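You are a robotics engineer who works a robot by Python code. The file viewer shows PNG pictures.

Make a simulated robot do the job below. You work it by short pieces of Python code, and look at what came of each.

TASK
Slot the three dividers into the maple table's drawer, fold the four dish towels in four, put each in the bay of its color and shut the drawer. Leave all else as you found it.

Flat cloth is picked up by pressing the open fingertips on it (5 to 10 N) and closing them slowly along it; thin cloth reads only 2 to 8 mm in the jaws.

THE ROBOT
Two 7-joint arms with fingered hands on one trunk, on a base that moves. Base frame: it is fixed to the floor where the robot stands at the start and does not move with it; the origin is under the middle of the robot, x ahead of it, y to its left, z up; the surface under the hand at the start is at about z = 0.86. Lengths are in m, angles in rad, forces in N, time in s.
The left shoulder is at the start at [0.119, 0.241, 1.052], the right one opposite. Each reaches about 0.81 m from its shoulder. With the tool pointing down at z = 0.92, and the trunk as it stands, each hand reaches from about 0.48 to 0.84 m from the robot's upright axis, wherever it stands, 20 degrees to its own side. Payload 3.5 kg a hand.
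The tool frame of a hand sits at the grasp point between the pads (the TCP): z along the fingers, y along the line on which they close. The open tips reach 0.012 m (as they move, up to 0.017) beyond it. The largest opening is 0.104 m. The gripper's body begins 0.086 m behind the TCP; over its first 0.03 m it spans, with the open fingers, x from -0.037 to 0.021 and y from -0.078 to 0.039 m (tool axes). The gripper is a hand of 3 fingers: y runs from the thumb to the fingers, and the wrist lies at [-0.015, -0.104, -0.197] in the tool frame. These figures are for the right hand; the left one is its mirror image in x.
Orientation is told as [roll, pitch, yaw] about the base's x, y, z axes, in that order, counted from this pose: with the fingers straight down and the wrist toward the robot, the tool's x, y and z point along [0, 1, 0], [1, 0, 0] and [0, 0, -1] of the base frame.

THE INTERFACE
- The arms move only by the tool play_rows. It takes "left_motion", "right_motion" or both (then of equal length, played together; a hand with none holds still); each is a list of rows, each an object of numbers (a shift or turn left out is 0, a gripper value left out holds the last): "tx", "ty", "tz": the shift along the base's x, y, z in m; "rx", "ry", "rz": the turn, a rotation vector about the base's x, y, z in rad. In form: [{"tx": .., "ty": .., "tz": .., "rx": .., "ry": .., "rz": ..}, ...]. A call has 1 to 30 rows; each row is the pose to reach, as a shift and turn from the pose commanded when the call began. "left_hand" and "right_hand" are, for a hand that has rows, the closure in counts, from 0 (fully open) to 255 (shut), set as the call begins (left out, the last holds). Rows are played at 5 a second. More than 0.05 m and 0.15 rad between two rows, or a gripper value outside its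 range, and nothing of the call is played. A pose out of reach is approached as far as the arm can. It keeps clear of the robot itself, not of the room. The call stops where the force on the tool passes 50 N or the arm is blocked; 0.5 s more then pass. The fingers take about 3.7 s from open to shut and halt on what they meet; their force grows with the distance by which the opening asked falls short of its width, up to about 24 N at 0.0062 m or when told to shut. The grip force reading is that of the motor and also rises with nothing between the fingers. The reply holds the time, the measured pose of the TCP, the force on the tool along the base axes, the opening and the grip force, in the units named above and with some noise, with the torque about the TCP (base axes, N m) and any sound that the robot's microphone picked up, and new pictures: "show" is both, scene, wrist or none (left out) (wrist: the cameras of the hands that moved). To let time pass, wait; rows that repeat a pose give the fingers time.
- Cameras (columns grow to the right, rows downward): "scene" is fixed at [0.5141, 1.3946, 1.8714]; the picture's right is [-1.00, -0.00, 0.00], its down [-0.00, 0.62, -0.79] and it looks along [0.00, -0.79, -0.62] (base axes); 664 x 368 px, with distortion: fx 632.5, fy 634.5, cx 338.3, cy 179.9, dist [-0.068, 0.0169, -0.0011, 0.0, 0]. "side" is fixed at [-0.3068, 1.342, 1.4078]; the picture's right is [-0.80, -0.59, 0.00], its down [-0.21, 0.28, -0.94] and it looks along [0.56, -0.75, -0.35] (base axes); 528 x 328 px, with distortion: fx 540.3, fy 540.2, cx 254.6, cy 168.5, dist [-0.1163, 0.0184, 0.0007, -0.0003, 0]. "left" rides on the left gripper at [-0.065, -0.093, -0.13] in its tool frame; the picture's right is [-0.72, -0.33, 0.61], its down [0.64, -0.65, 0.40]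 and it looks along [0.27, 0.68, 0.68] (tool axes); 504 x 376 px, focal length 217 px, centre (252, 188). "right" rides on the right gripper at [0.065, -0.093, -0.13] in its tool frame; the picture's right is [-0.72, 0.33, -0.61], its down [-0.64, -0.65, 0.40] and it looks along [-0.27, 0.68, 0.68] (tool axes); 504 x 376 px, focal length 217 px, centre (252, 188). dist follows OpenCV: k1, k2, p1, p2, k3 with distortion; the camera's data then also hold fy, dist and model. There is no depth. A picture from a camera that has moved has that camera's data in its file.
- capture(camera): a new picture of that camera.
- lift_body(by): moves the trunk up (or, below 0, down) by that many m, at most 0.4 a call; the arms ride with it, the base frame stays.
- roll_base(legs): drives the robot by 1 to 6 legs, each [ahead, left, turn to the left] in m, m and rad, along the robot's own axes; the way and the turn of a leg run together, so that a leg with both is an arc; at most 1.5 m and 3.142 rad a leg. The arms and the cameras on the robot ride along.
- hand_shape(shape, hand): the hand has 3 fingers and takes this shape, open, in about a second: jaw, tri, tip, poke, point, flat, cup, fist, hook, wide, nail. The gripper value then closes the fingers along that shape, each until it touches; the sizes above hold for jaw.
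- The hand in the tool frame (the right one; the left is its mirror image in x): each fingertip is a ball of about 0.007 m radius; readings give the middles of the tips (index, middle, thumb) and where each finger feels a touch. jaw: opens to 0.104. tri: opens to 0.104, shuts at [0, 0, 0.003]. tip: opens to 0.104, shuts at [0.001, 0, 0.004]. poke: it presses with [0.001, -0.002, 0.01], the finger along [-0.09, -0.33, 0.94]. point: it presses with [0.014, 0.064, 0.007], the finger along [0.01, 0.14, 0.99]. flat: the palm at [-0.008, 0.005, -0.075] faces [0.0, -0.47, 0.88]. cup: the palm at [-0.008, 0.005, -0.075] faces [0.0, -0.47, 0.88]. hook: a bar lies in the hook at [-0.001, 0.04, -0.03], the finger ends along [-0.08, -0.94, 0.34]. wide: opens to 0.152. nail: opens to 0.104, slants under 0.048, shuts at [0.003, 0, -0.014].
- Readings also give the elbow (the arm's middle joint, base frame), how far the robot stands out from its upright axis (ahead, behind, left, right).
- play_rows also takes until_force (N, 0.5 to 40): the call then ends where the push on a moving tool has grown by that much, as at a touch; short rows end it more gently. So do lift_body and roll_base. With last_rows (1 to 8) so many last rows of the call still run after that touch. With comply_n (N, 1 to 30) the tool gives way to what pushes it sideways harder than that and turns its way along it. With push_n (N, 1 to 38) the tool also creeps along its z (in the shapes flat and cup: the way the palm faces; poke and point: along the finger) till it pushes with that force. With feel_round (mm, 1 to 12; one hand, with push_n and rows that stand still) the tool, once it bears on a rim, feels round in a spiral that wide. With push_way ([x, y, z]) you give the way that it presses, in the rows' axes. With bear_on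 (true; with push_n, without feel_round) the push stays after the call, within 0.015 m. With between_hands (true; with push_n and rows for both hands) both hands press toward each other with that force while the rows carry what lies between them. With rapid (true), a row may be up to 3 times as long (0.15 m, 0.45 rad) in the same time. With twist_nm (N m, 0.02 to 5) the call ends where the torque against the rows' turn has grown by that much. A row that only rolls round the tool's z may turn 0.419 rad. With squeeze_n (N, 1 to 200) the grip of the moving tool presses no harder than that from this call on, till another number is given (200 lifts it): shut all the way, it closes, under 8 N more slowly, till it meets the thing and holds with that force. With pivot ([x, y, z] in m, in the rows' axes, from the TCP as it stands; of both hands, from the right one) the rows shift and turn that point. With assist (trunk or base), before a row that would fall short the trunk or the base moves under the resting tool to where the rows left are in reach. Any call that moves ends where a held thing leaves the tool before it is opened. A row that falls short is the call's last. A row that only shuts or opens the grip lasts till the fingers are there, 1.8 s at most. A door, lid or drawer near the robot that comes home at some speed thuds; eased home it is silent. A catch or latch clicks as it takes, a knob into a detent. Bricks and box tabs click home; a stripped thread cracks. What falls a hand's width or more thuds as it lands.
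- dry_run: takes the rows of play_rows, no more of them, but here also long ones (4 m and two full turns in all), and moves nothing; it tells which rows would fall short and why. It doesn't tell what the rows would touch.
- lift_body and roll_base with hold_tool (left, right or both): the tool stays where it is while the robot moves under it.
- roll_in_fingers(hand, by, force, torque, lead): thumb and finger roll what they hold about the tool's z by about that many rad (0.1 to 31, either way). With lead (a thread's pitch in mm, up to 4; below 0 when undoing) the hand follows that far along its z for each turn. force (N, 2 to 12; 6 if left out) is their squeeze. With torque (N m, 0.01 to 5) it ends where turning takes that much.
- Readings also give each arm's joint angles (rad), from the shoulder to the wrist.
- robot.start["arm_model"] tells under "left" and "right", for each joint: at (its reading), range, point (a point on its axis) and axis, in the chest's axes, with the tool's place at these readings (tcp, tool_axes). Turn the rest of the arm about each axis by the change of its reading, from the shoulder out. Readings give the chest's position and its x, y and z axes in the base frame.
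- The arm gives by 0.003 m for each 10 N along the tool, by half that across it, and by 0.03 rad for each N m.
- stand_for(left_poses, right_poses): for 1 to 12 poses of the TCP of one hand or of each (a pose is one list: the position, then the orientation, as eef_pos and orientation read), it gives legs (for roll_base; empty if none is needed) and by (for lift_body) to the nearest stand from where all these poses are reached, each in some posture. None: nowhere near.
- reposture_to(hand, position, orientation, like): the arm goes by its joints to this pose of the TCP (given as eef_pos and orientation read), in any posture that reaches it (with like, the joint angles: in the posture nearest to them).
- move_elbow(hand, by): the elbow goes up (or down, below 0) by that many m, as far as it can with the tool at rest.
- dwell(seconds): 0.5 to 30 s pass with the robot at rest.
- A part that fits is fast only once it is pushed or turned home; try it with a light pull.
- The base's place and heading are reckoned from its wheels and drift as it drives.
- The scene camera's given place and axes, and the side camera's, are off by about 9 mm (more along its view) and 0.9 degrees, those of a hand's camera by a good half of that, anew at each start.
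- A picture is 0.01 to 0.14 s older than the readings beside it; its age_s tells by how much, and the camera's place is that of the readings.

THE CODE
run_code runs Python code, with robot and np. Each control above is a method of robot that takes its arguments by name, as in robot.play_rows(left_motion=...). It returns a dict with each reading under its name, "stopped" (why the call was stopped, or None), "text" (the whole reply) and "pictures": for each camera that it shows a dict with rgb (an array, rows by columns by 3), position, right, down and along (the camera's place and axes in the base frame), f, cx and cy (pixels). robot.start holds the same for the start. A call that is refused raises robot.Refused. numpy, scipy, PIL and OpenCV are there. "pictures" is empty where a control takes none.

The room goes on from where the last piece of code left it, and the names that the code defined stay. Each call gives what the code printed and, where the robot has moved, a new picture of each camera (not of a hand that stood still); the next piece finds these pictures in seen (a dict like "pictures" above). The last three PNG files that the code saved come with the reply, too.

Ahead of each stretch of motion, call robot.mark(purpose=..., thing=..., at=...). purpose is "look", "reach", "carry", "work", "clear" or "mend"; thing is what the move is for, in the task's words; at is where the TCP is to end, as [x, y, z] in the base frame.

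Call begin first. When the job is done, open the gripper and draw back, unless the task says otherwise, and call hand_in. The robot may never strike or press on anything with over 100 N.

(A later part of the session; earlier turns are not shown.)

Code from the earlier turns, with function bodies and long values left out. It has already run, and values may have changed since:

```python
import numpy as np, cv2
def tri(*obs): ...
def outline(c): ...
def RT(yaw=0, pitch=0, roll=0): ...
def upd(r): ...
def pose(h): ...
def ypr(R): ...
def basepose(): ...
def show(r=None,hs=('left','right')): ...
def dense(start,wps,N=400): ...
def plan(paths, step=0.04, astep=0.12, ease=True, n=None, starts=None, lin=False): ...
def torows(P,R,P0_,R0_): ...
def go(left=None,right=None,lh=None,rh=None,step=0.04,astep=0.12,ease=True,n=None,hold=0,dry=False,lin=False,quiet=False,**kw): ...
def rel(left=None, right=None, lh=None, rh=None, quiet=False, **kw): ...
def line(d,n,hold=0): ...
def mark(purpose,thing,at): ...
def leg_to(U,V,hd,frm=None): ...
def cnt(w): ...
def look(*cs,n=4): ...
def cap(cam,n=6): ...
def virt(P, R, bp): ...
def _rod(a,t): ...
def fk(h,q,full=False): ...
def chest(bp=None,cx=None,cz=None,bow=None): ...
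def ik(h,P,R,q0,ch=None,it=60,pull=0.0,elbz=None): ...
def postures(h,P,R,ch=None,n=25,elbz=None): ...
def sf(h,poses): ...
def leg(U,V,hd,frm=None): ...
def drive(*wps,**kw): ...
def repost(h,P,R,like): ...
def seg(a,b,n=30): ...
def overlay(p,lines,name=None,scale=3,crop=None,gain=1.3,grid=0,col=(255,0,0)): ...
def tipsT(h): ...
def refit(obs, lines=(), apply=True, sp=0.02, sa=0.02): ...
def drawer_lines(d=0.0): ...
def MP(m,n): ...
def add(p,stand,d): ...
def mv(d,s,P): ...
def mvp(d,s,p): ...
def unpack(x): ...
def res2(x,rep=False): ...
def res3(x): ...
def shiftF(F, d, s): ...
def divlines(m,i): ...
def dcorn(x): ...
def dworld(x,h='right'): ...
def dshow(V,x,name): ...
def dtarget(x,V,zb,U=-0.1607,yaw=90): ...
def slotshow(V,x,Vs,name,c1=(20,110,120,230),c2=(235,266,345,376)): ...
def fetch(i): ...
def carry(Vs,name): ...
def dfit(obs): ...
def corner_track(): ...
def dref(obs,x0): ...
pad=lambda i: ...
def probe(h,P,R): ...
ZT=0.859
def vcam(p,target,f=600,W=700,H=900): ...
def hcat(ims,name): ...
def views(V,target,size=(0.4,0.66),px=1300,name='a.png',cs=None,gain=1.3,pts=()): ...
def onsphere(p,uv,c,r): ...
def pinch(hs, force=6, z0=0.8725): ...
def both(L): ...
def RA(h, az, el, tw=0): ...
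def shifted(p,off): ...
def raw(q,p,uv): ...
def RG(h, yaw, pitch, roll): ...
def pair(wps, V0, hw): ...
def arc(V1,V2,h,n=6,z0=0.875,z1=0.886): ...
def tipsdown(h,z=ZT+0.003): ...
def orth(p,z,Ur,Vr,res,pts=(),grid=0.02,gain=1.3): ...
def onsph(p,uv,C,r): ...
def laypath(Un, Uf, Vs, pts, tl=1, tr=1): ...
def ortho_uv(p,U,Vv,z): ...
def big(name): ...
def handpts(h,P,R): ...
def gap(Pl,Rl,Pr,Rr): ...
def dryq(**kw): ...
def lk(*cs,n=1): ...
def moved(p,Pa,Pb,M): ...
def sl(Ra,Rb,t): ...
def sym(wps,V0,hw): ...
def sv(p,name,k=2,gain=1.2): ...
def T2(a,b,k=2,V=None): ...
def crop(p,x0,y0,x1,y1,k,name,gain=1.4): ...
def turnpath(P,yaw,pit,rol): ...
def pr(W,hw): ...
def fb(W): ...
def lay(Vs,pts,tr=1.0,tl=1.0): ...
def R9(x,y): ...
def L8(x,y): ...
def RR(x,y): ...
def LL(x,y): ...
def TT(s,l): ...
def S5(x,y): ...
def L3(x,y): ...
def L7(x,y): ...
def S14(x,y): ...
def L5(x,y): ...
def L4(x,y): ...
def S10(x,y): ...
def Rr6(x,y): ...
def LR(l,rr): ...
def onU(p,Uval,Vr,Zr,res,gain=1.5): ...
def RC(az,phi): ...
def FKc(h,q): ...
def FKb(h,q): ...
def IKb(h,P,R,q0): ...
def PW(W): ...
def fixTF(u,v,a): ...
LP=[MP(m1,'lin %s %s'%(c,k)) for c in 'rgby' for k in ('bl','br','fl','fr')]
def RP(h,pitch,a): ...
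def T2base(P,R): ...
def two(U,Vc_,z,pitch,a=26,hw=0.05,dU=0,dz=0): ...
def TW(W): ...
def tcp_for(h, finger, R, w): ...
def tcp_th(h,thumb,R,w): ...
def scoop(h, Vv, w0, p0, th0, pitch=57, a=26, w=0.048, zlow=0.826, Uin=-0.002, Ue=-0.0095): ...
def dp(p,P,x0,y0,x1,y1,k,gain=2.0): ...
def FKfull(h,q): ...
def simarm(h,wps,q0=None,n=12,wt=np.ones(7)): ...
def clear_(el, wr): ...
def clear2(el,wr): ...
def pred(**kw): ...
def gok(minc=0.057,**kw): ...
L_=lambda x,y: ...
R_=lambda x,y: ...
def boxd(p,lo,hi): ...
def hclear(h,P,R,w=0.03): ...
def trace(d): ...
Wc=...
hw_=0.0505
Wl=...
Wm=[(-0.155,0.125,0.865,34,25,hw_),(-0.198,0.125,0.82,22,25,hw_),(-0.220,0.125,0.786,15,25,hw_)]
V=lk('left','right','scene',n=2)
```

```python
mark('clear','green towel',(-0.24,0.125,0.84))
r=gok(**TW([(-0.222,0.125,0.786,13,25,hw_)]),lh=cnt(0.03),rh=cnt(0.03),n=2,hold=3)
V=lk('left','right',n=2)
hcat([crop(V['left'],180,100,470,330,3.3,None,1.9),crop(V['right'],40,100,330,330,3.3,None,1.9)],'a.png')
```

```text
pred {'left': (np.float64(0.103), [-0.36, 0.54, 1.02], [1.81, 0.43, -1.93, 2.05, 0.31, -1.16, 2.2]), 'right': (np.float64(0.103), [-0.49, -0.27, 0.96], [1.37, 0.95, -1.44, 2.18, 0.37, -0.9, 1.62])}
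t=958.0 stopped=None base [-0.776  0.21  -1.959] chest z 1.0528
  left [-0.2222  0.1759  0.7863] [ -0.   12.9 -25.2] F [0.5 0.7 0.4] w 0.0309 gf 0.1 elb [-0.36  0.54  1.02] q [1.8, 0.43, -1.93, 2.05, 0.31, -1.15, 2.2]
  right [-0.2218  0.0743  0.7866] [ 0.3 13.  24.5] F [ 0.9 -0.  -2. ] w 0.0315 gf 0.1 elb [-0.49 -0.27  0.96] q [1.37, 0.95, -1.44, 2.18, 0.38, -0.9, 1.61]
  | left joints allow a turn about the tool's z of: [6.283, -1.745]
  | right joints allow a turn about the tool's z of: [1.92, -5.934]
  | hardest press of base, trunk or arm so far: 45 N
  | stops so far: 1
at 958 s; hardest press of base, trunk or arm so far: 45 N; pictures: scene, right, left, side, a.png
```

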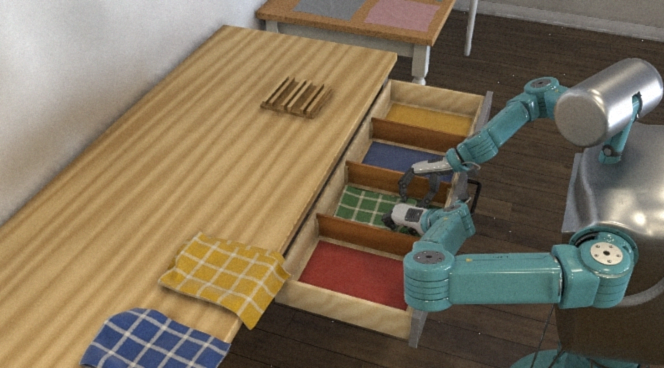

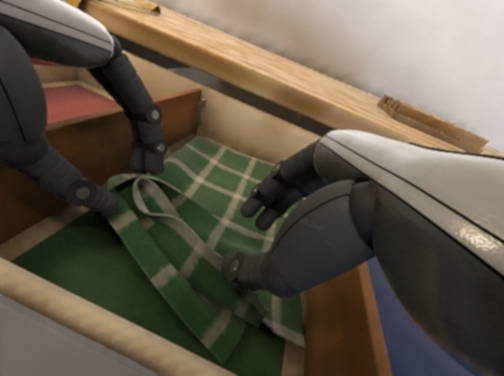

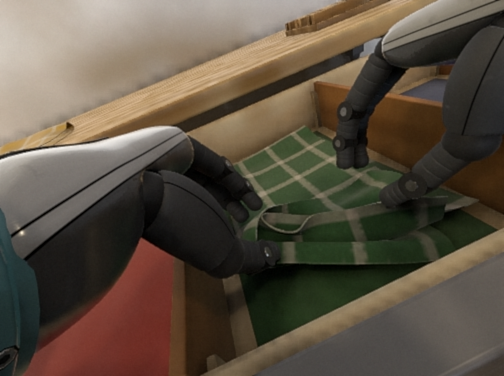

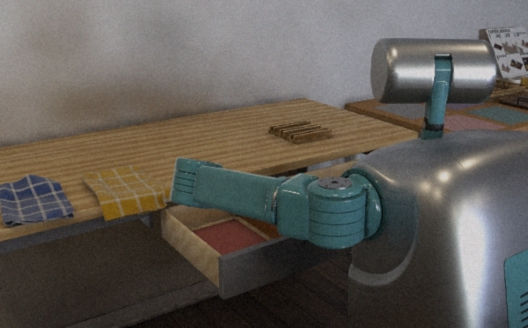

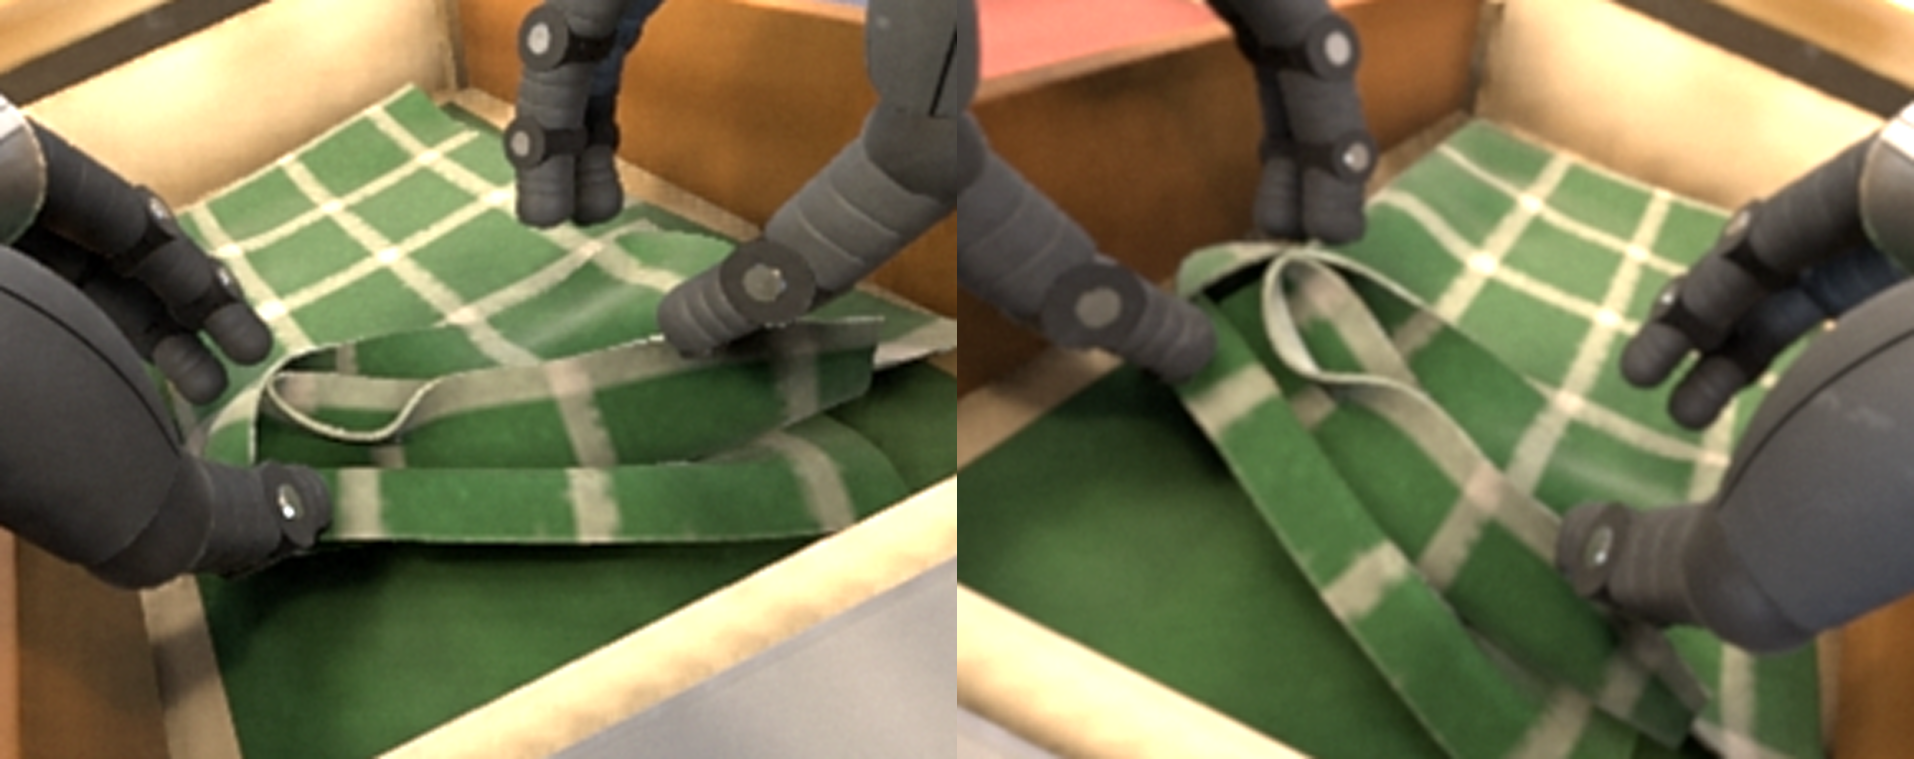

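```python
r=gok(**TW([(-0.235,0.125,0.805,10,25,hw_),(-0.245,0.125,0.85,10,25,hw_),(-0.235,0.125,0.89,12,25,0.056)]),step=0.02)
V=lk('left','right','scene',n=3)
hcat([orth(V['left'],0.746,(-0.33,0.0),(-0.02,0.25),0.0004,gain=1.8),orth(V['right'],0.746,(-0.33,0.0),(-0.02,0.25),0.0004,gain=1.8)],'a.png')
```

```text
pred {'left': (np.float64(0.11), [-0.36, 0.55, 1.09], [2.04, 0.48, -1.79, 2.18, 0.65, -1.22, 2.1]), 'right': (np.float64(0.111), [-0.49, -0.28, 1.01], [1.62, 1.01, -1.34, 2.31, 0.74, -1.06, 1.52])}
t=960.1 stopped=None base [-0.776  0.21  -1.959] chest z 1.0528
  left [-0.2351  0.1808  0.8902] [  0.   12.  -24.9] F [-0.9  1.   0.1] w 0.0302 gf 0.0 elb [-0.36  0.55  1.09] q [2.04, 0.48, -1.79, 2.18, 0.65, -1.22, 2.1]
  right [-0.2355  0.0689  0.8902] [-0.2 11.8 25.3] F [-0.3  0.7 -2. ] w 0.0309 gf 0.0 elb [-0.49 -0.28  1.01] q [1.62, 1.02, -1.34, 2.32, 0.75, -1.06, 1.53]
  | left joints allow a turn about the tool's z of: [6.283, -1.396]
  | right joints allow a turn about the tool's z of: [1.745, -0.698]
  | hardest press of base, trunk or arm so far: 45 N
  | stops so far: 1
at 960 s; hardest press of base, trunk or arm so far: 45 N; pictures: scene, right, left, side, a.png
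```

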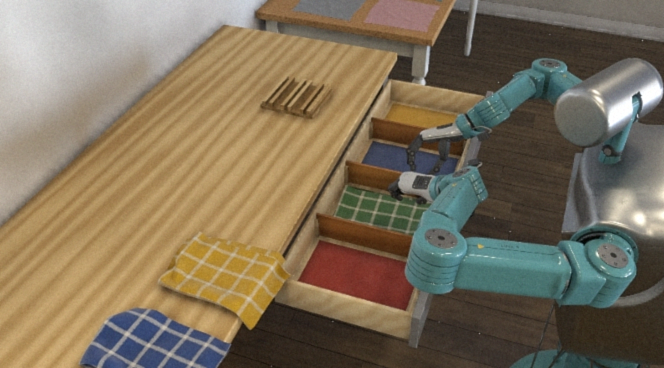

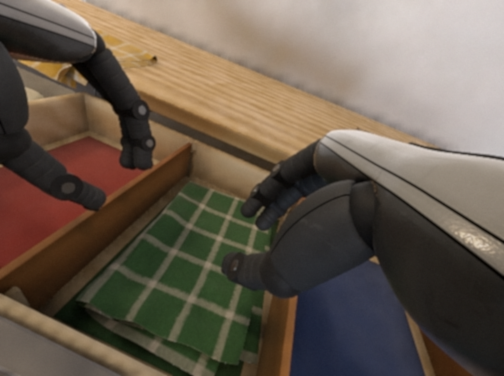

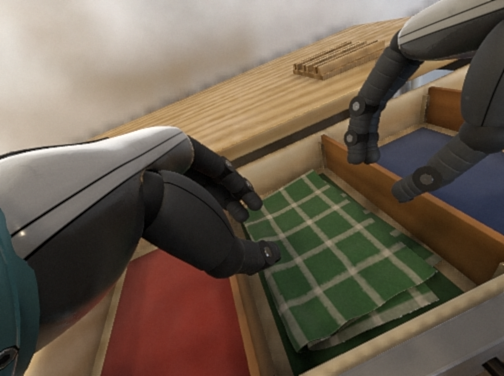

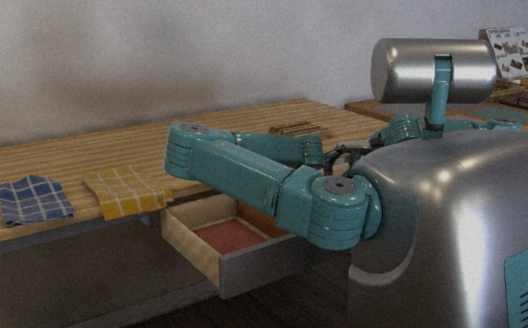

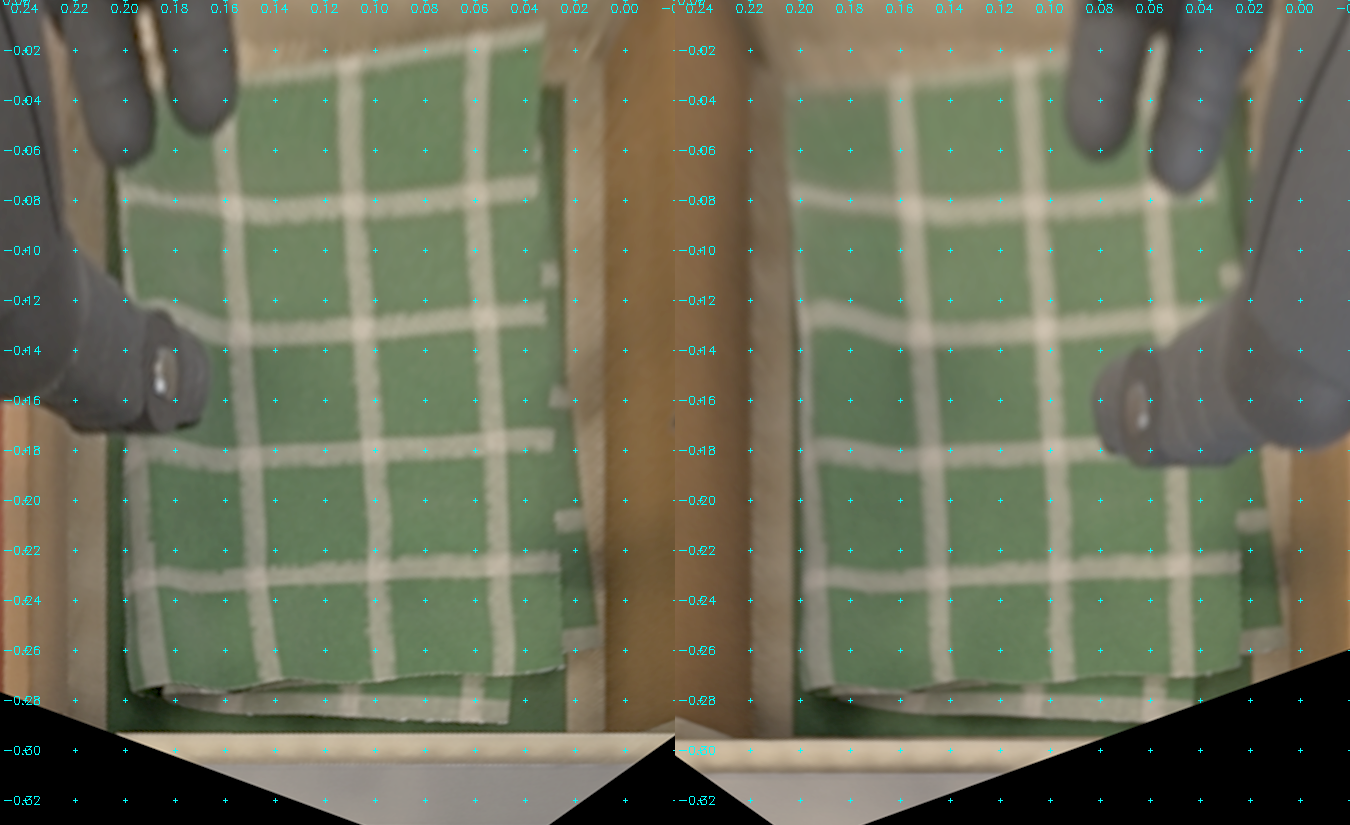

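```python
mark('reach','yellow towel',(-0.08,0.53,0.885))
r=drive((-0.775,0.53,0))
d=TW([(-0.16,0.49,0.90,24,26,0.058),(-0.085,0.53,0.885,34,26,0.056)])
trace(d)
r=gok(**d,lh=cnt(0.085),rh=cnt(0.085),step=0.03)
V=lk('left','right','scene',n=3)
hcat([crop(V['left'],180,100,480,330,3.3,None,1.5),crop(V['right'],30,100,330,330,3.3,None,1.5)],'a.png')
hcat([orth(V['left'],ZT+0.004,(-0.06,0.26),(0.38,0.68),0.0005,gain=1.0),orth(V['right'],ZT+0.004,(-0.06,0.26),(0.38,0.68),0.0005,gain=1.0),orth(V['scene'],ZT+0.004,(-0.06,0.26),(0.38,0.68),0.0005,gain=1.2)],'b.png')
```

```text
t=962.5 stopped=None base [-0.776  0.529  0.333] chest z 1.0528
  left [-0.2347  0.5184  0.8899] [  2.2  12.  -24.9] F [-0.7  0.9  1. ] w 0.0302 gf 0.1 elb [-0.38  0.88  1.09] q [2.04, 0.48, -1.79, 2.18, 0.65, -1.22, 2.1]
  right [-0.2305  0.4069  0.8901] [ 1.9 11.8 25.3] F [ 0.2  0.7 -2.3] w 0.0309 gf 0.0 elb [-0.47  0.05  1.01] q [1.62, 1.01, -1.34, 2.31, 0.74, -1.06, 1.53]
  | hardest press of base, trunk or arm so far: 45 N
  | stops so far: 1
left min|q6| 0.79 clr 0.252
    [ 1.99  0.59 -1.84  2.05  0.37 -1.    2.03] [-0.39  0.91  1.07]
    [ 1.86  0.63 -1.84  1.82  0.05 -0.79  2.07] [-0.39  0.92  1.04]
right min|q6| 0.84 clr 0.137
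    [ 1.56  0.86 -1.34  2.14  0.44 -0.99  1.58] [-0.44  0.08  0.99]
    [ 1.48  0.64 -1.35  1.82  0.13 -0.84  1.62] [-0.41  0.13  0.96]
pred {'left': (np.float64(0.252), [-0.39, 0.92, 1.04], [1.86, 0.63, -1.84, 1.82, 0.05, -0.79, 2.07]), 'right': (np.float64(0.137), [-0.41, 0.13, 0.96], [1.48, 0.64, -1.35, 1.82, 0.13, -0.84, 1.62])}
t=965.4 stopped=None base [-0.776  0.529  0.333] chest z 1.0517
  left [-0.0846  0.5853  0.8846] [ -0.2  33.9 -26.1] F [-0.2 -0.1  0.3] w 0.0861 gf 0.1 elb [-0.39  0.92  1.04] q [1.86, 0.63, -1.84, 1.82, 0.06, -0.78, 2.06]
  right [-0.0849  0.473   0.8846] [ 0.2 34.1 25.9] F [-1.   0.5 -3.1] w 0.0855 gf 0.1 elb [-0.41  0.13  0.96] q [1.48, 0.64, -1.34, 1.83, 0.13, -0.83, 1.61]
  | left joints allow a turn about the tool's z of: [5.934, -2.618]
  | right joints allow a turn about the tool's z of: [2.443, -5.934]
  | hardest press of base, trunk or arm so far: 45 N
  | stops so far: 1
at 965 s; hardest press of base, trunk or arm so far: 45 N; pictures: scene, right, left, side, a.png, b.png
```

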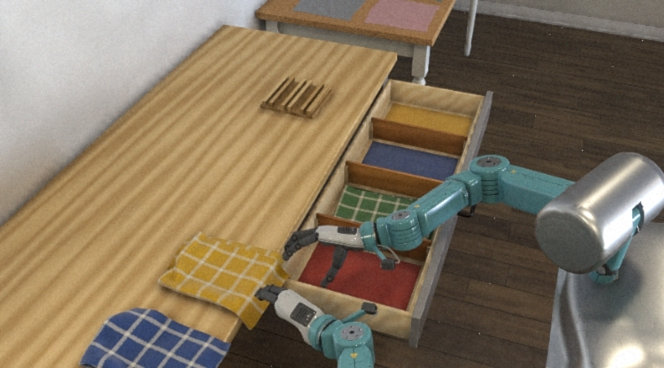

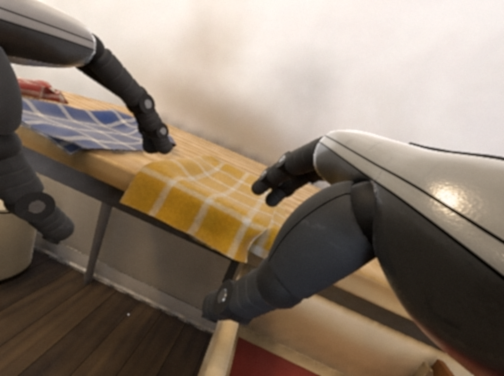

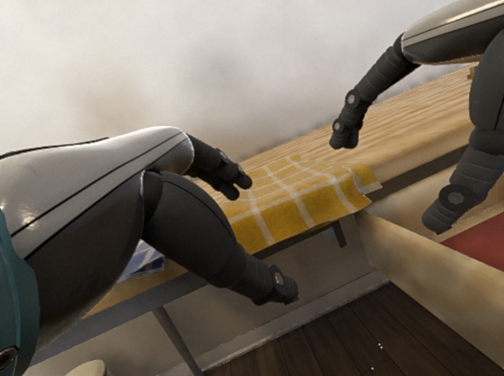

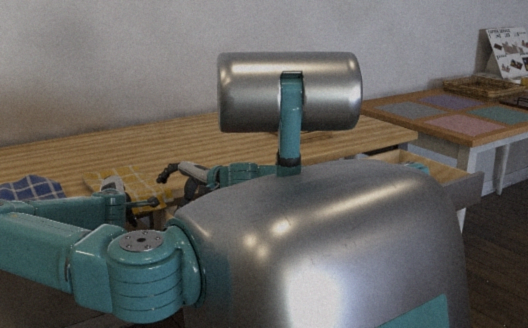

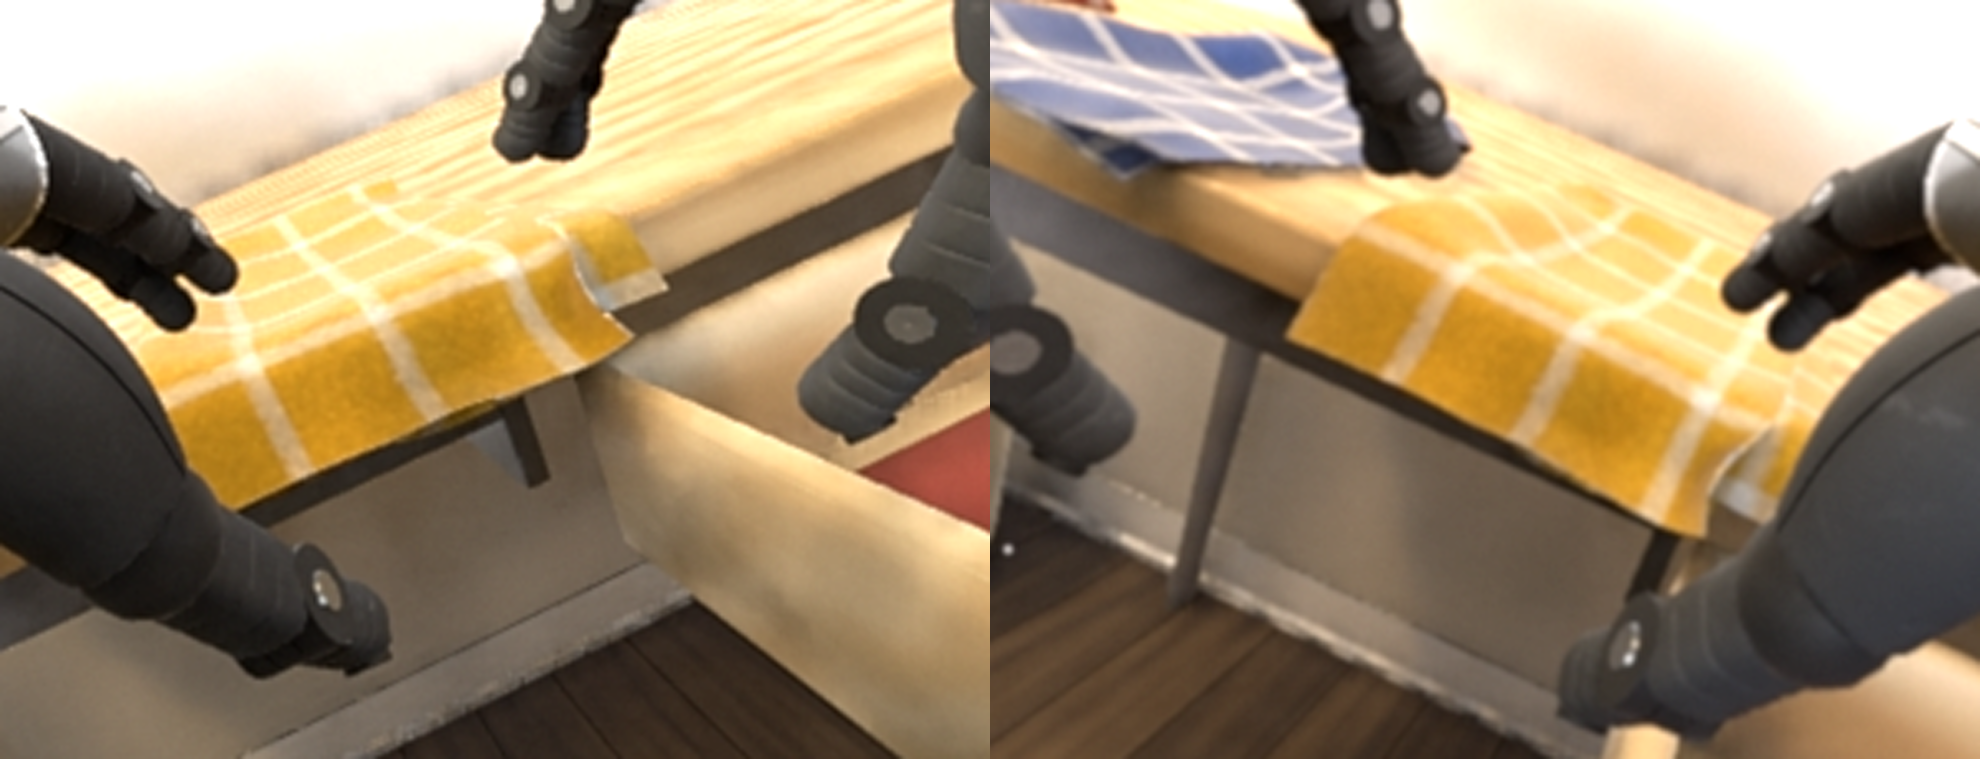

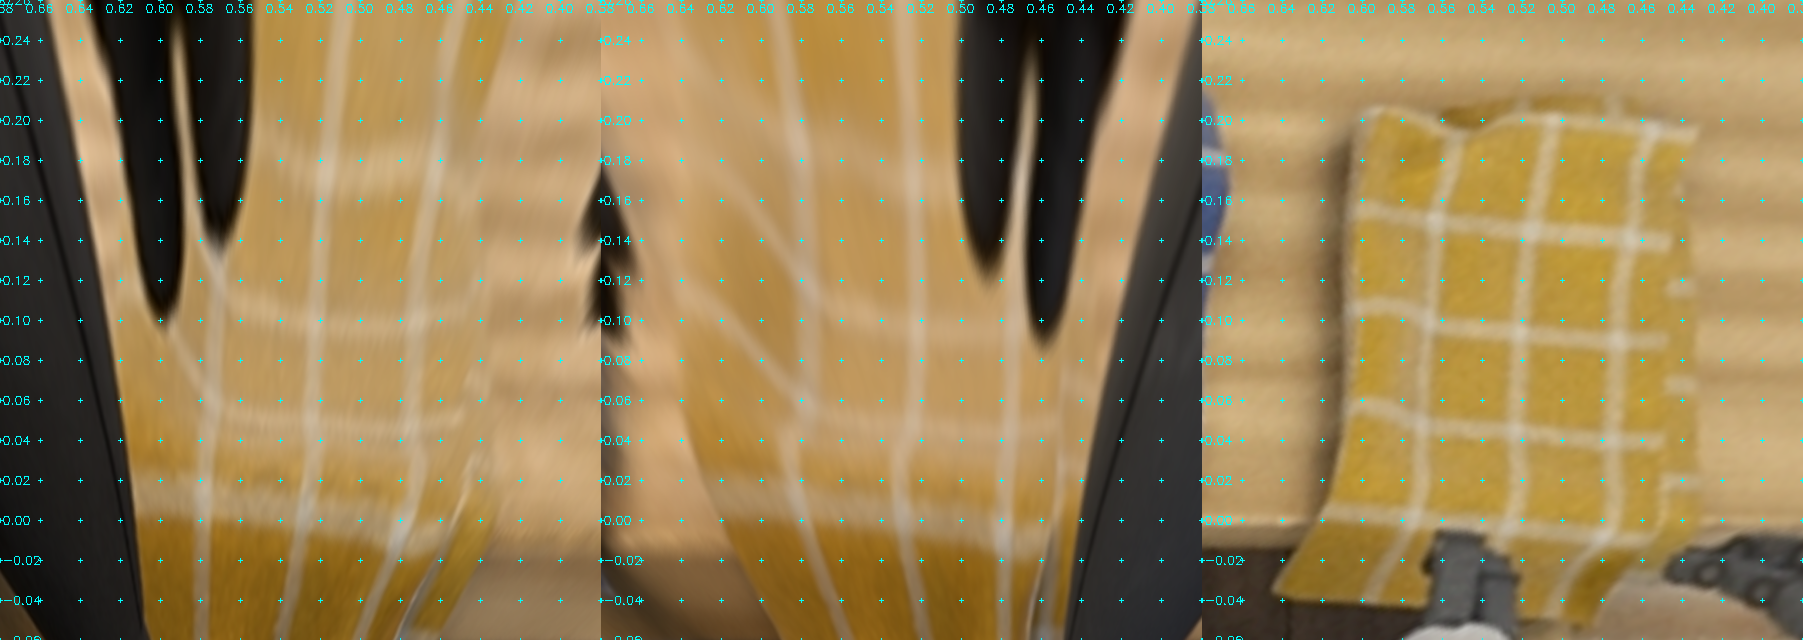

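```python
L_=lambda x,y:(180+x/3.3-0.35,100+y/3.3-0.35);R_=lambda x,y:(30+(x-990)/3.3-0.35,100+y/3.3-0.35)
for n_,a,b in [('s1',L_(575,368),R_(1655,515)),('s2',L_(432,417),R_(1520,440)),('s3',L_(302,472),R_(1393,378)),('corner',L_(632,338),R_(1705,535)),('x1',L_(505,265),R_(1707,408)),('x2',L_(378,313),R_(1580,335)),('x3',L_(250,367),R_(1458,277))]:
    print(n_,tri((V['left'],a),(V['right'],b)))
TE=[(0,v,z) for v in (0.3,0.35,0.4,0.43,0.63,0.66,0.7) for z in (ZT,0.835)]+[(u,0.459,0.808) for u in (-0.01,-0.06,-0.1,-0.14)]+LP[:4]
hcat([dp(V['left'],TE,300,130,504,300,4.5,1.5),dp(V['right'],TE,30,130,330,376,3.2,1.5)],'a.png')
```

```text
s1 (array([-0.0297,  0.4788,  0.8288]), [0.1, 0.2])
s2 (array([-0.0252,  0.5293,  0.8312]), [0.4, 0.4])
s3 (array([-0.0242,  0.5772,  0.8321]), [0.4, 0.4])
corner (array([-0.039 ,  0.4622,  0.8353]), [0.1, 0.1])
x1 (array([-0.001 ,  0.4776,  0.8599]), [1.6, 1.7])
x2 (array([-0.0013,  0.5284,  0.8644]), [0.6, 0.6])
x3 (array([0.0025, 0.5785, 0.8642]), [0.4, 0.4])
at 965 s; hardest press of base, trunk or arm so far: 45 N; pictures: a.png
```

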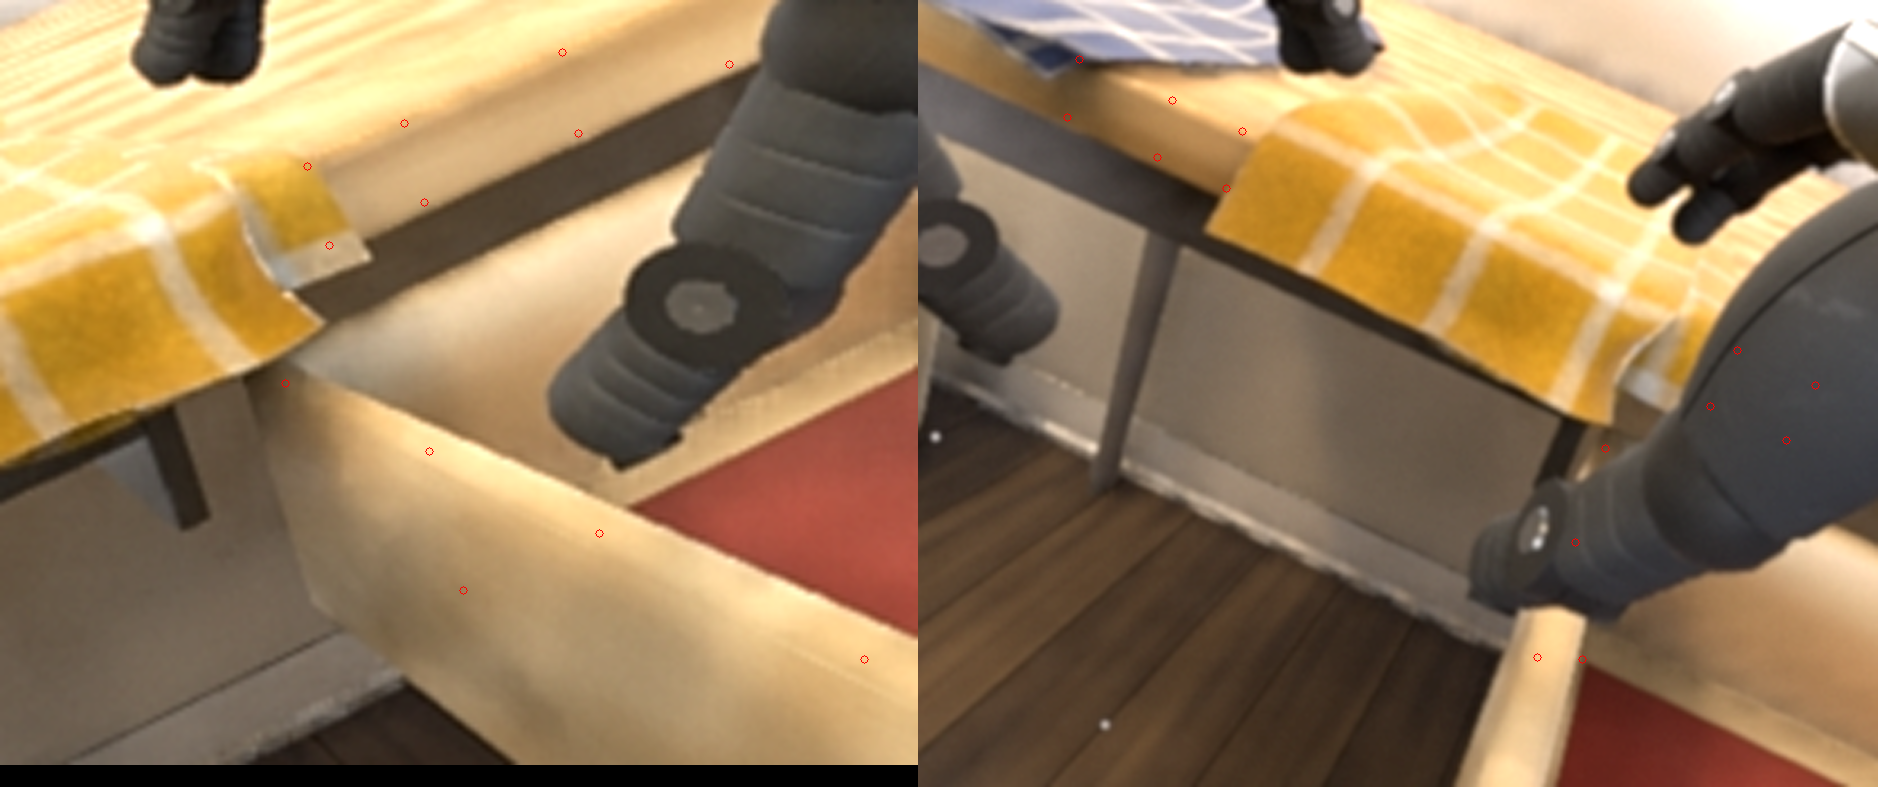

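```python
def land(Vl,Vr,Ul,Ur,pitch=31,w=0.085,zl=0.885,zr=0.880):
    Rl_=RP('left',pitch,26);Rr_=RP('right',pitch,26)
    Tl=tcp_for('left',(Ul,Vl,zl),Rl_,w);Tr=tcp_for('right',(Ur,Vr,zr),Rr_,w)
    return gok(left=[(Tl+np.array([-0.015,0,0.010]),Rl_),(Tl,Rl_)],right=[(Tr+np.array([-0.015,0,0.012]),Rr_),(Tr,Rr_)],step=0.02,lh=cnt(w),rh=cnt(w))
def press_push(dl,dr,n=6):
    rel(left=[(0,0,-0.005),(0,0,-0.008)]+[(0,0,-0.008)]*3,right=[(0,0,-0.003),(0,0,-0.004)]+[(0,0,-0.004)]*3,push_n=3,push_way=[0,0,-1],quiet=True)
    r=rel(left=[(dl*(i+1)/n,0,0) for i in range(n)],right=[(dr*(i+1)/n,0,0) for i in range(n)],push_n=3,push_way=[0,0,-1])
    print(np.round(tipsT('left'),4),np.round(tipsT('right'),4));return r
def edgeview(name='a.png',g=1.7):
    global V
    V=lk('left','right','scene',n=3)
    hcat([crop(V['left'],200,110,470,330,3.6,None,g),crop(V['right'],20,110,290,330,3.6,None,g)],name)
mark('reach','yellow towel',(0.0,0.58,0.85))
r=land(0.580,0.476,0.043,0.042)
if r:
    mark('work','yellow towel',(0.022,0.58,0.85))
    press_push(0.022,0.025)
edgeview()
```

```text
pred {'left': (np.float64(0.203), [-0.37, 0.87, 1.03], [1.84, 0.43, -1.86, 1.34, 0.17, -0.5, 2.02]), 'right': (np.float64(0.134), [-0.38, 0.18, 0.96], [1.55, 0.46, -1.39, 1.36, 0.28, -0.57, 1.51])}
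t=967.1 stopped=None base [-0.776  0.529  0.333] chest z 1.0521
  left [-0.0027  0.5785  0.8636] [  0.   30.9 -25.9] F [-0.4  0.3  0.9] w 0.0861 gf 0.1 elb [-0.37  0.87  1.03] q [1.84, 0.43, -1.85, 1.35, 0.18, -0.5, 2.0]
  right [-0.0029  0.477   0.859 ] [-0.2 31.1 26.1] F [-0.6  0.6 -2.3] w 0.0855 gf 0.0 elb [-0.38  0.18  0.96] q [1.54, 0.46, -1.39, 1.36, 0.27, -0.58, 1.51]
  | left joints allow a turn about the tool's z of: [1.222, -1.745]
  | right joints allow a turn about the tool's z of: [1.745, -1.396]
  | hardest press of base, trunk or arm so far: 45 N
  | stops so far: 1
t=970.7 stopped=None base [-0.776  0.529  0.333] chest z 1.0522
  left [0.0189 0.5791 0.8508] [ -0.   31.1 -26. ] F [-1.4 -0.4  1.9] w 0.0863 gf 0.0 elb [-0.36  0.85  1.02] q [1.79, 0.37, -1.83, 1.18, 0.17, -0.42, 1.99]
  right [0.0214 0.4774 0.8513] [-0.1 31.8 26.1] F [-3.   1.1  2.2] w 0.0857 gf 0.0 elb [-0.37  0.2   0.96] q [1.54, 0.39, -1.39, 1.19, 0.28, -0.48, 1.47]
  | left joints allow a turn about the tool's z of: [1.047, -1.571]
  | right joints allow a turn about the tool's z of: [1.571, -1.047]
  | hardest press of base, trunk or arm so far: 45 N
  | stops so far: 1
[[ 0.0623  0.5722  0.8756]
 [ 0.0662  0.5868  0.8691]
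 [-0.0221  0.5781  0.8233]] [[ 0.0638  0.4852  0.8759]
 [ 0.0674  0.4692  0.87  ]
 [-0.02    0.4783  0.822 ]]
at 971 s; hardest press of base, trunk or arm so far: 45 N; pictures: scene, right, left, side, a.png
```

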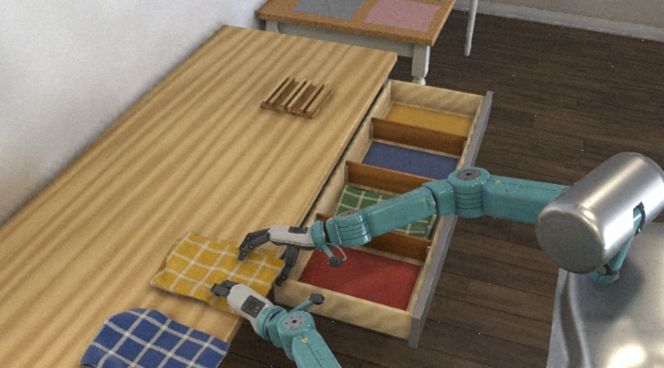

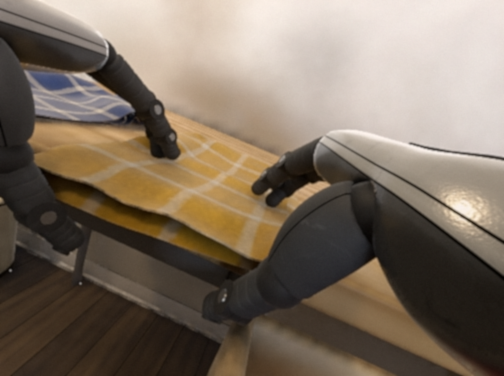

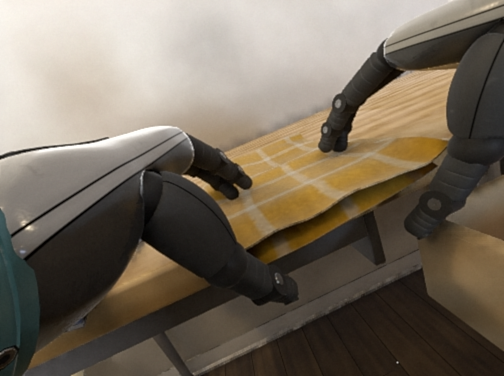

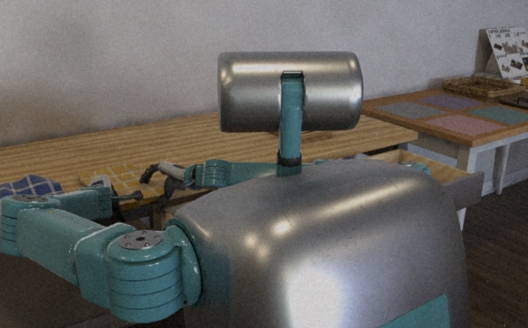

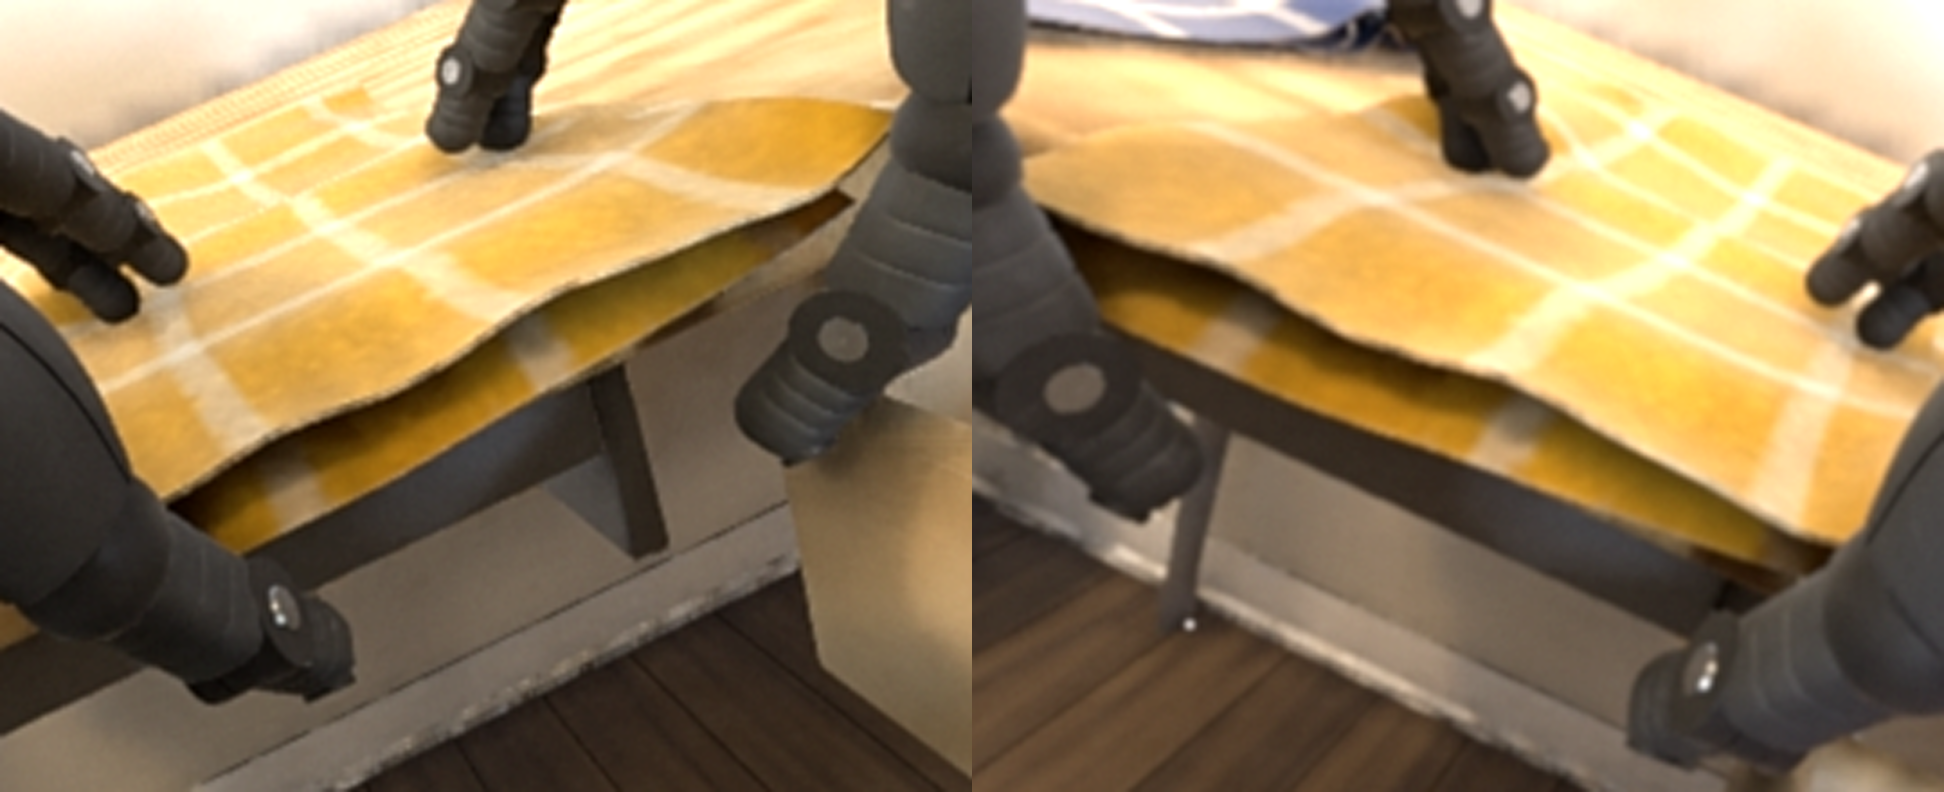

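```python
L_=lambda x,y:(200+x/3.6-0.36,110+y/3.6-0.36);R_=lambda x,y:(20+(x-972)/3.6-0.36,110+y/3.6-0.36)
for n_,a,b in [('4 s2',L_(557,383),R_(1495,468)),('4 s3',L_(303,520),R_(1220,366)),('4 s1',L_(772,252),R_(1785,590)),('1 s2',L_(515,313),R_(1495,375)),('1 s3',L_(255,445),R_(1212,262)),('1 s1',L_(770,210),R_(1800,535))]:
    print(n_,tri((V['left'],a),(V['right'],b)))
def thumbs(pts,Vl,Vr):
    # pts: (U,z,pitch,w)
    return dict(left=[(tcp_th('left',(u,Vl,z),RP('left',p,26),w),RP('left',p,26)) for u,z,p,w in pts],right=[(tcp_th('right',(u,Vr,z),RP('right',p,26),w),RP('right',p,26)) for u,z,p,w in pts])
d=thumbs([(-0.019,0.830,33,0.08),(-0.013,0.831,42,0.06),(-0.0125,0.834,46,0.05)],0.579,0.479)
trace(d)
```

```text
4 s2 (array([-0.0194,  0.52  ,  0.8462]), [0.2, 0.2])
4 s3 (array([-0.0187,  0.5706,  0.8419]), [0.4, 0.4])
4 s1 (array([-0.0137,  0.4694,  0.8463]), [3.5, 3.9])
1 s2 (array([-0.0202,  0.5241,  0.8623]), [0.4, 0.5])
1 s3 (array([-0.0211,  0.5733,  0.8604]), [0.2, 0.2])
1 s1 (array([-0.0157,  0.4707,  0.8567]), [1.8, 2.0])
left min|q6| 0.42 clr 0.18
    [ 1.78  0.38 -1.8   1.2   0.11 -0.43  2.  ] [-0.37  0.86  1.02]
    [ 1.62  0.43 -1.62  1.27 -0.27 -0.5   2.1 ] [-0.38  0.87  0.98]
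    [ 1.56  0.44 -1.57  1.3  -0.43 -0.53  2.15] [-0.38  0.87  0.96]
right min|q6| 0.45 clr 0.078
    [ 1.54  0.4  -1.37  1.22  0.25 -0.49  1.48] [-0.37  0.2   0.96]
    [ 1.37  0.4  -1.2   1.29 -0.13 -0.47  1.59] [-0.39  0.2   0.92]
    [ 1.3   0.4  -1.13  1.32 -0.29 -0.45  1.63] [-0.4  0.2  0.9]
at 971 s; hardest press of base, trunk or arm so far: 45 N; pictures: none, as the robot has not moved
```

```python
mark('reach','yellow towel',(0.0,0.58,0.865))
Vl,Vr=0.579,0.479
d=thumbs([(-0.020,0.830,33,0.08),(-0.0135,0.832,42,0.06),(-0.012,0.835,46,0.05),(-0.014,0.845,46,0.05),(-0.016,0.852,46,0.05),(-0.012,0.853,45,0.05)],Vl,Vr)
r=gok(**d,lh=cnt(0.05),rh=cnt(0.05),n=14,ease=False)
print(np.round(tipsT('left'),4),np.round(tipsT('right'),4))
edgeview()
```

```text
pred {'left': (np.float64(0.18), [-0.38, 0.88, 0.98], [1.62, 0.45, -1.6, 1.33, -0.32, -0.54, 2.1]), 'right': (np.float64(0.079), [-0.39, 0.19, 0.92], [1.36, 0.42, -1.17, 1.34, -0.18, -0.49, 1.59])}
t=974.2 stopped=stopped in row 14 (left hand): the held thing left the tool; the commanded pose is now the measured one base [-0.776  0.529  0.333] chest z 1.0525
  left [0.0097 0.5804 0.8775] [  0.4  45.4 -25.9] F [-0.5  0.3 -0.5] w 0.0473 gf 0.0 elb [-0.38  0.87  0.98] q [1.61, 0.45, -1.6, 1.34, -0.33, -0.55, 2.1]
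  right [0.0098 0.4765 0.8737] [-0.  44.3 25.8] F [-1.5  0.4 -4.1] w 0.047 gf 0.1 elb [-0.39  0.19  0.92] q [1.35, 0.42, -1.16, 1.34, -0.16, -0.49, 1.57]
  | left joints allow a turn about the tool's z of: [1.571, -2.269]
  | right joints allow a turn about the tool's z of: [2.269, -1.571]
  | hardest press of base, trunk or arm so far: 45 N
  | stops so far: 1
  | stopped in row 14 (left hand): the held thing left the tool; the commanded pose is now the measured one
[[ 0.0323  0.5738  0.8988]
 [ 0.0381  0.5882  0.8941]
 [-0.0112  0.5785  0.8534]] [[ 0.0331  0.4835  0.8948]
 [ 0.0385  0.4682  0.8908]
 [-0.0113  0.4778  0.8498]]
at 974 s; hardest press of base, trunk or arm so far: 45 N; pictures: scene, right, left, side, a.png
```

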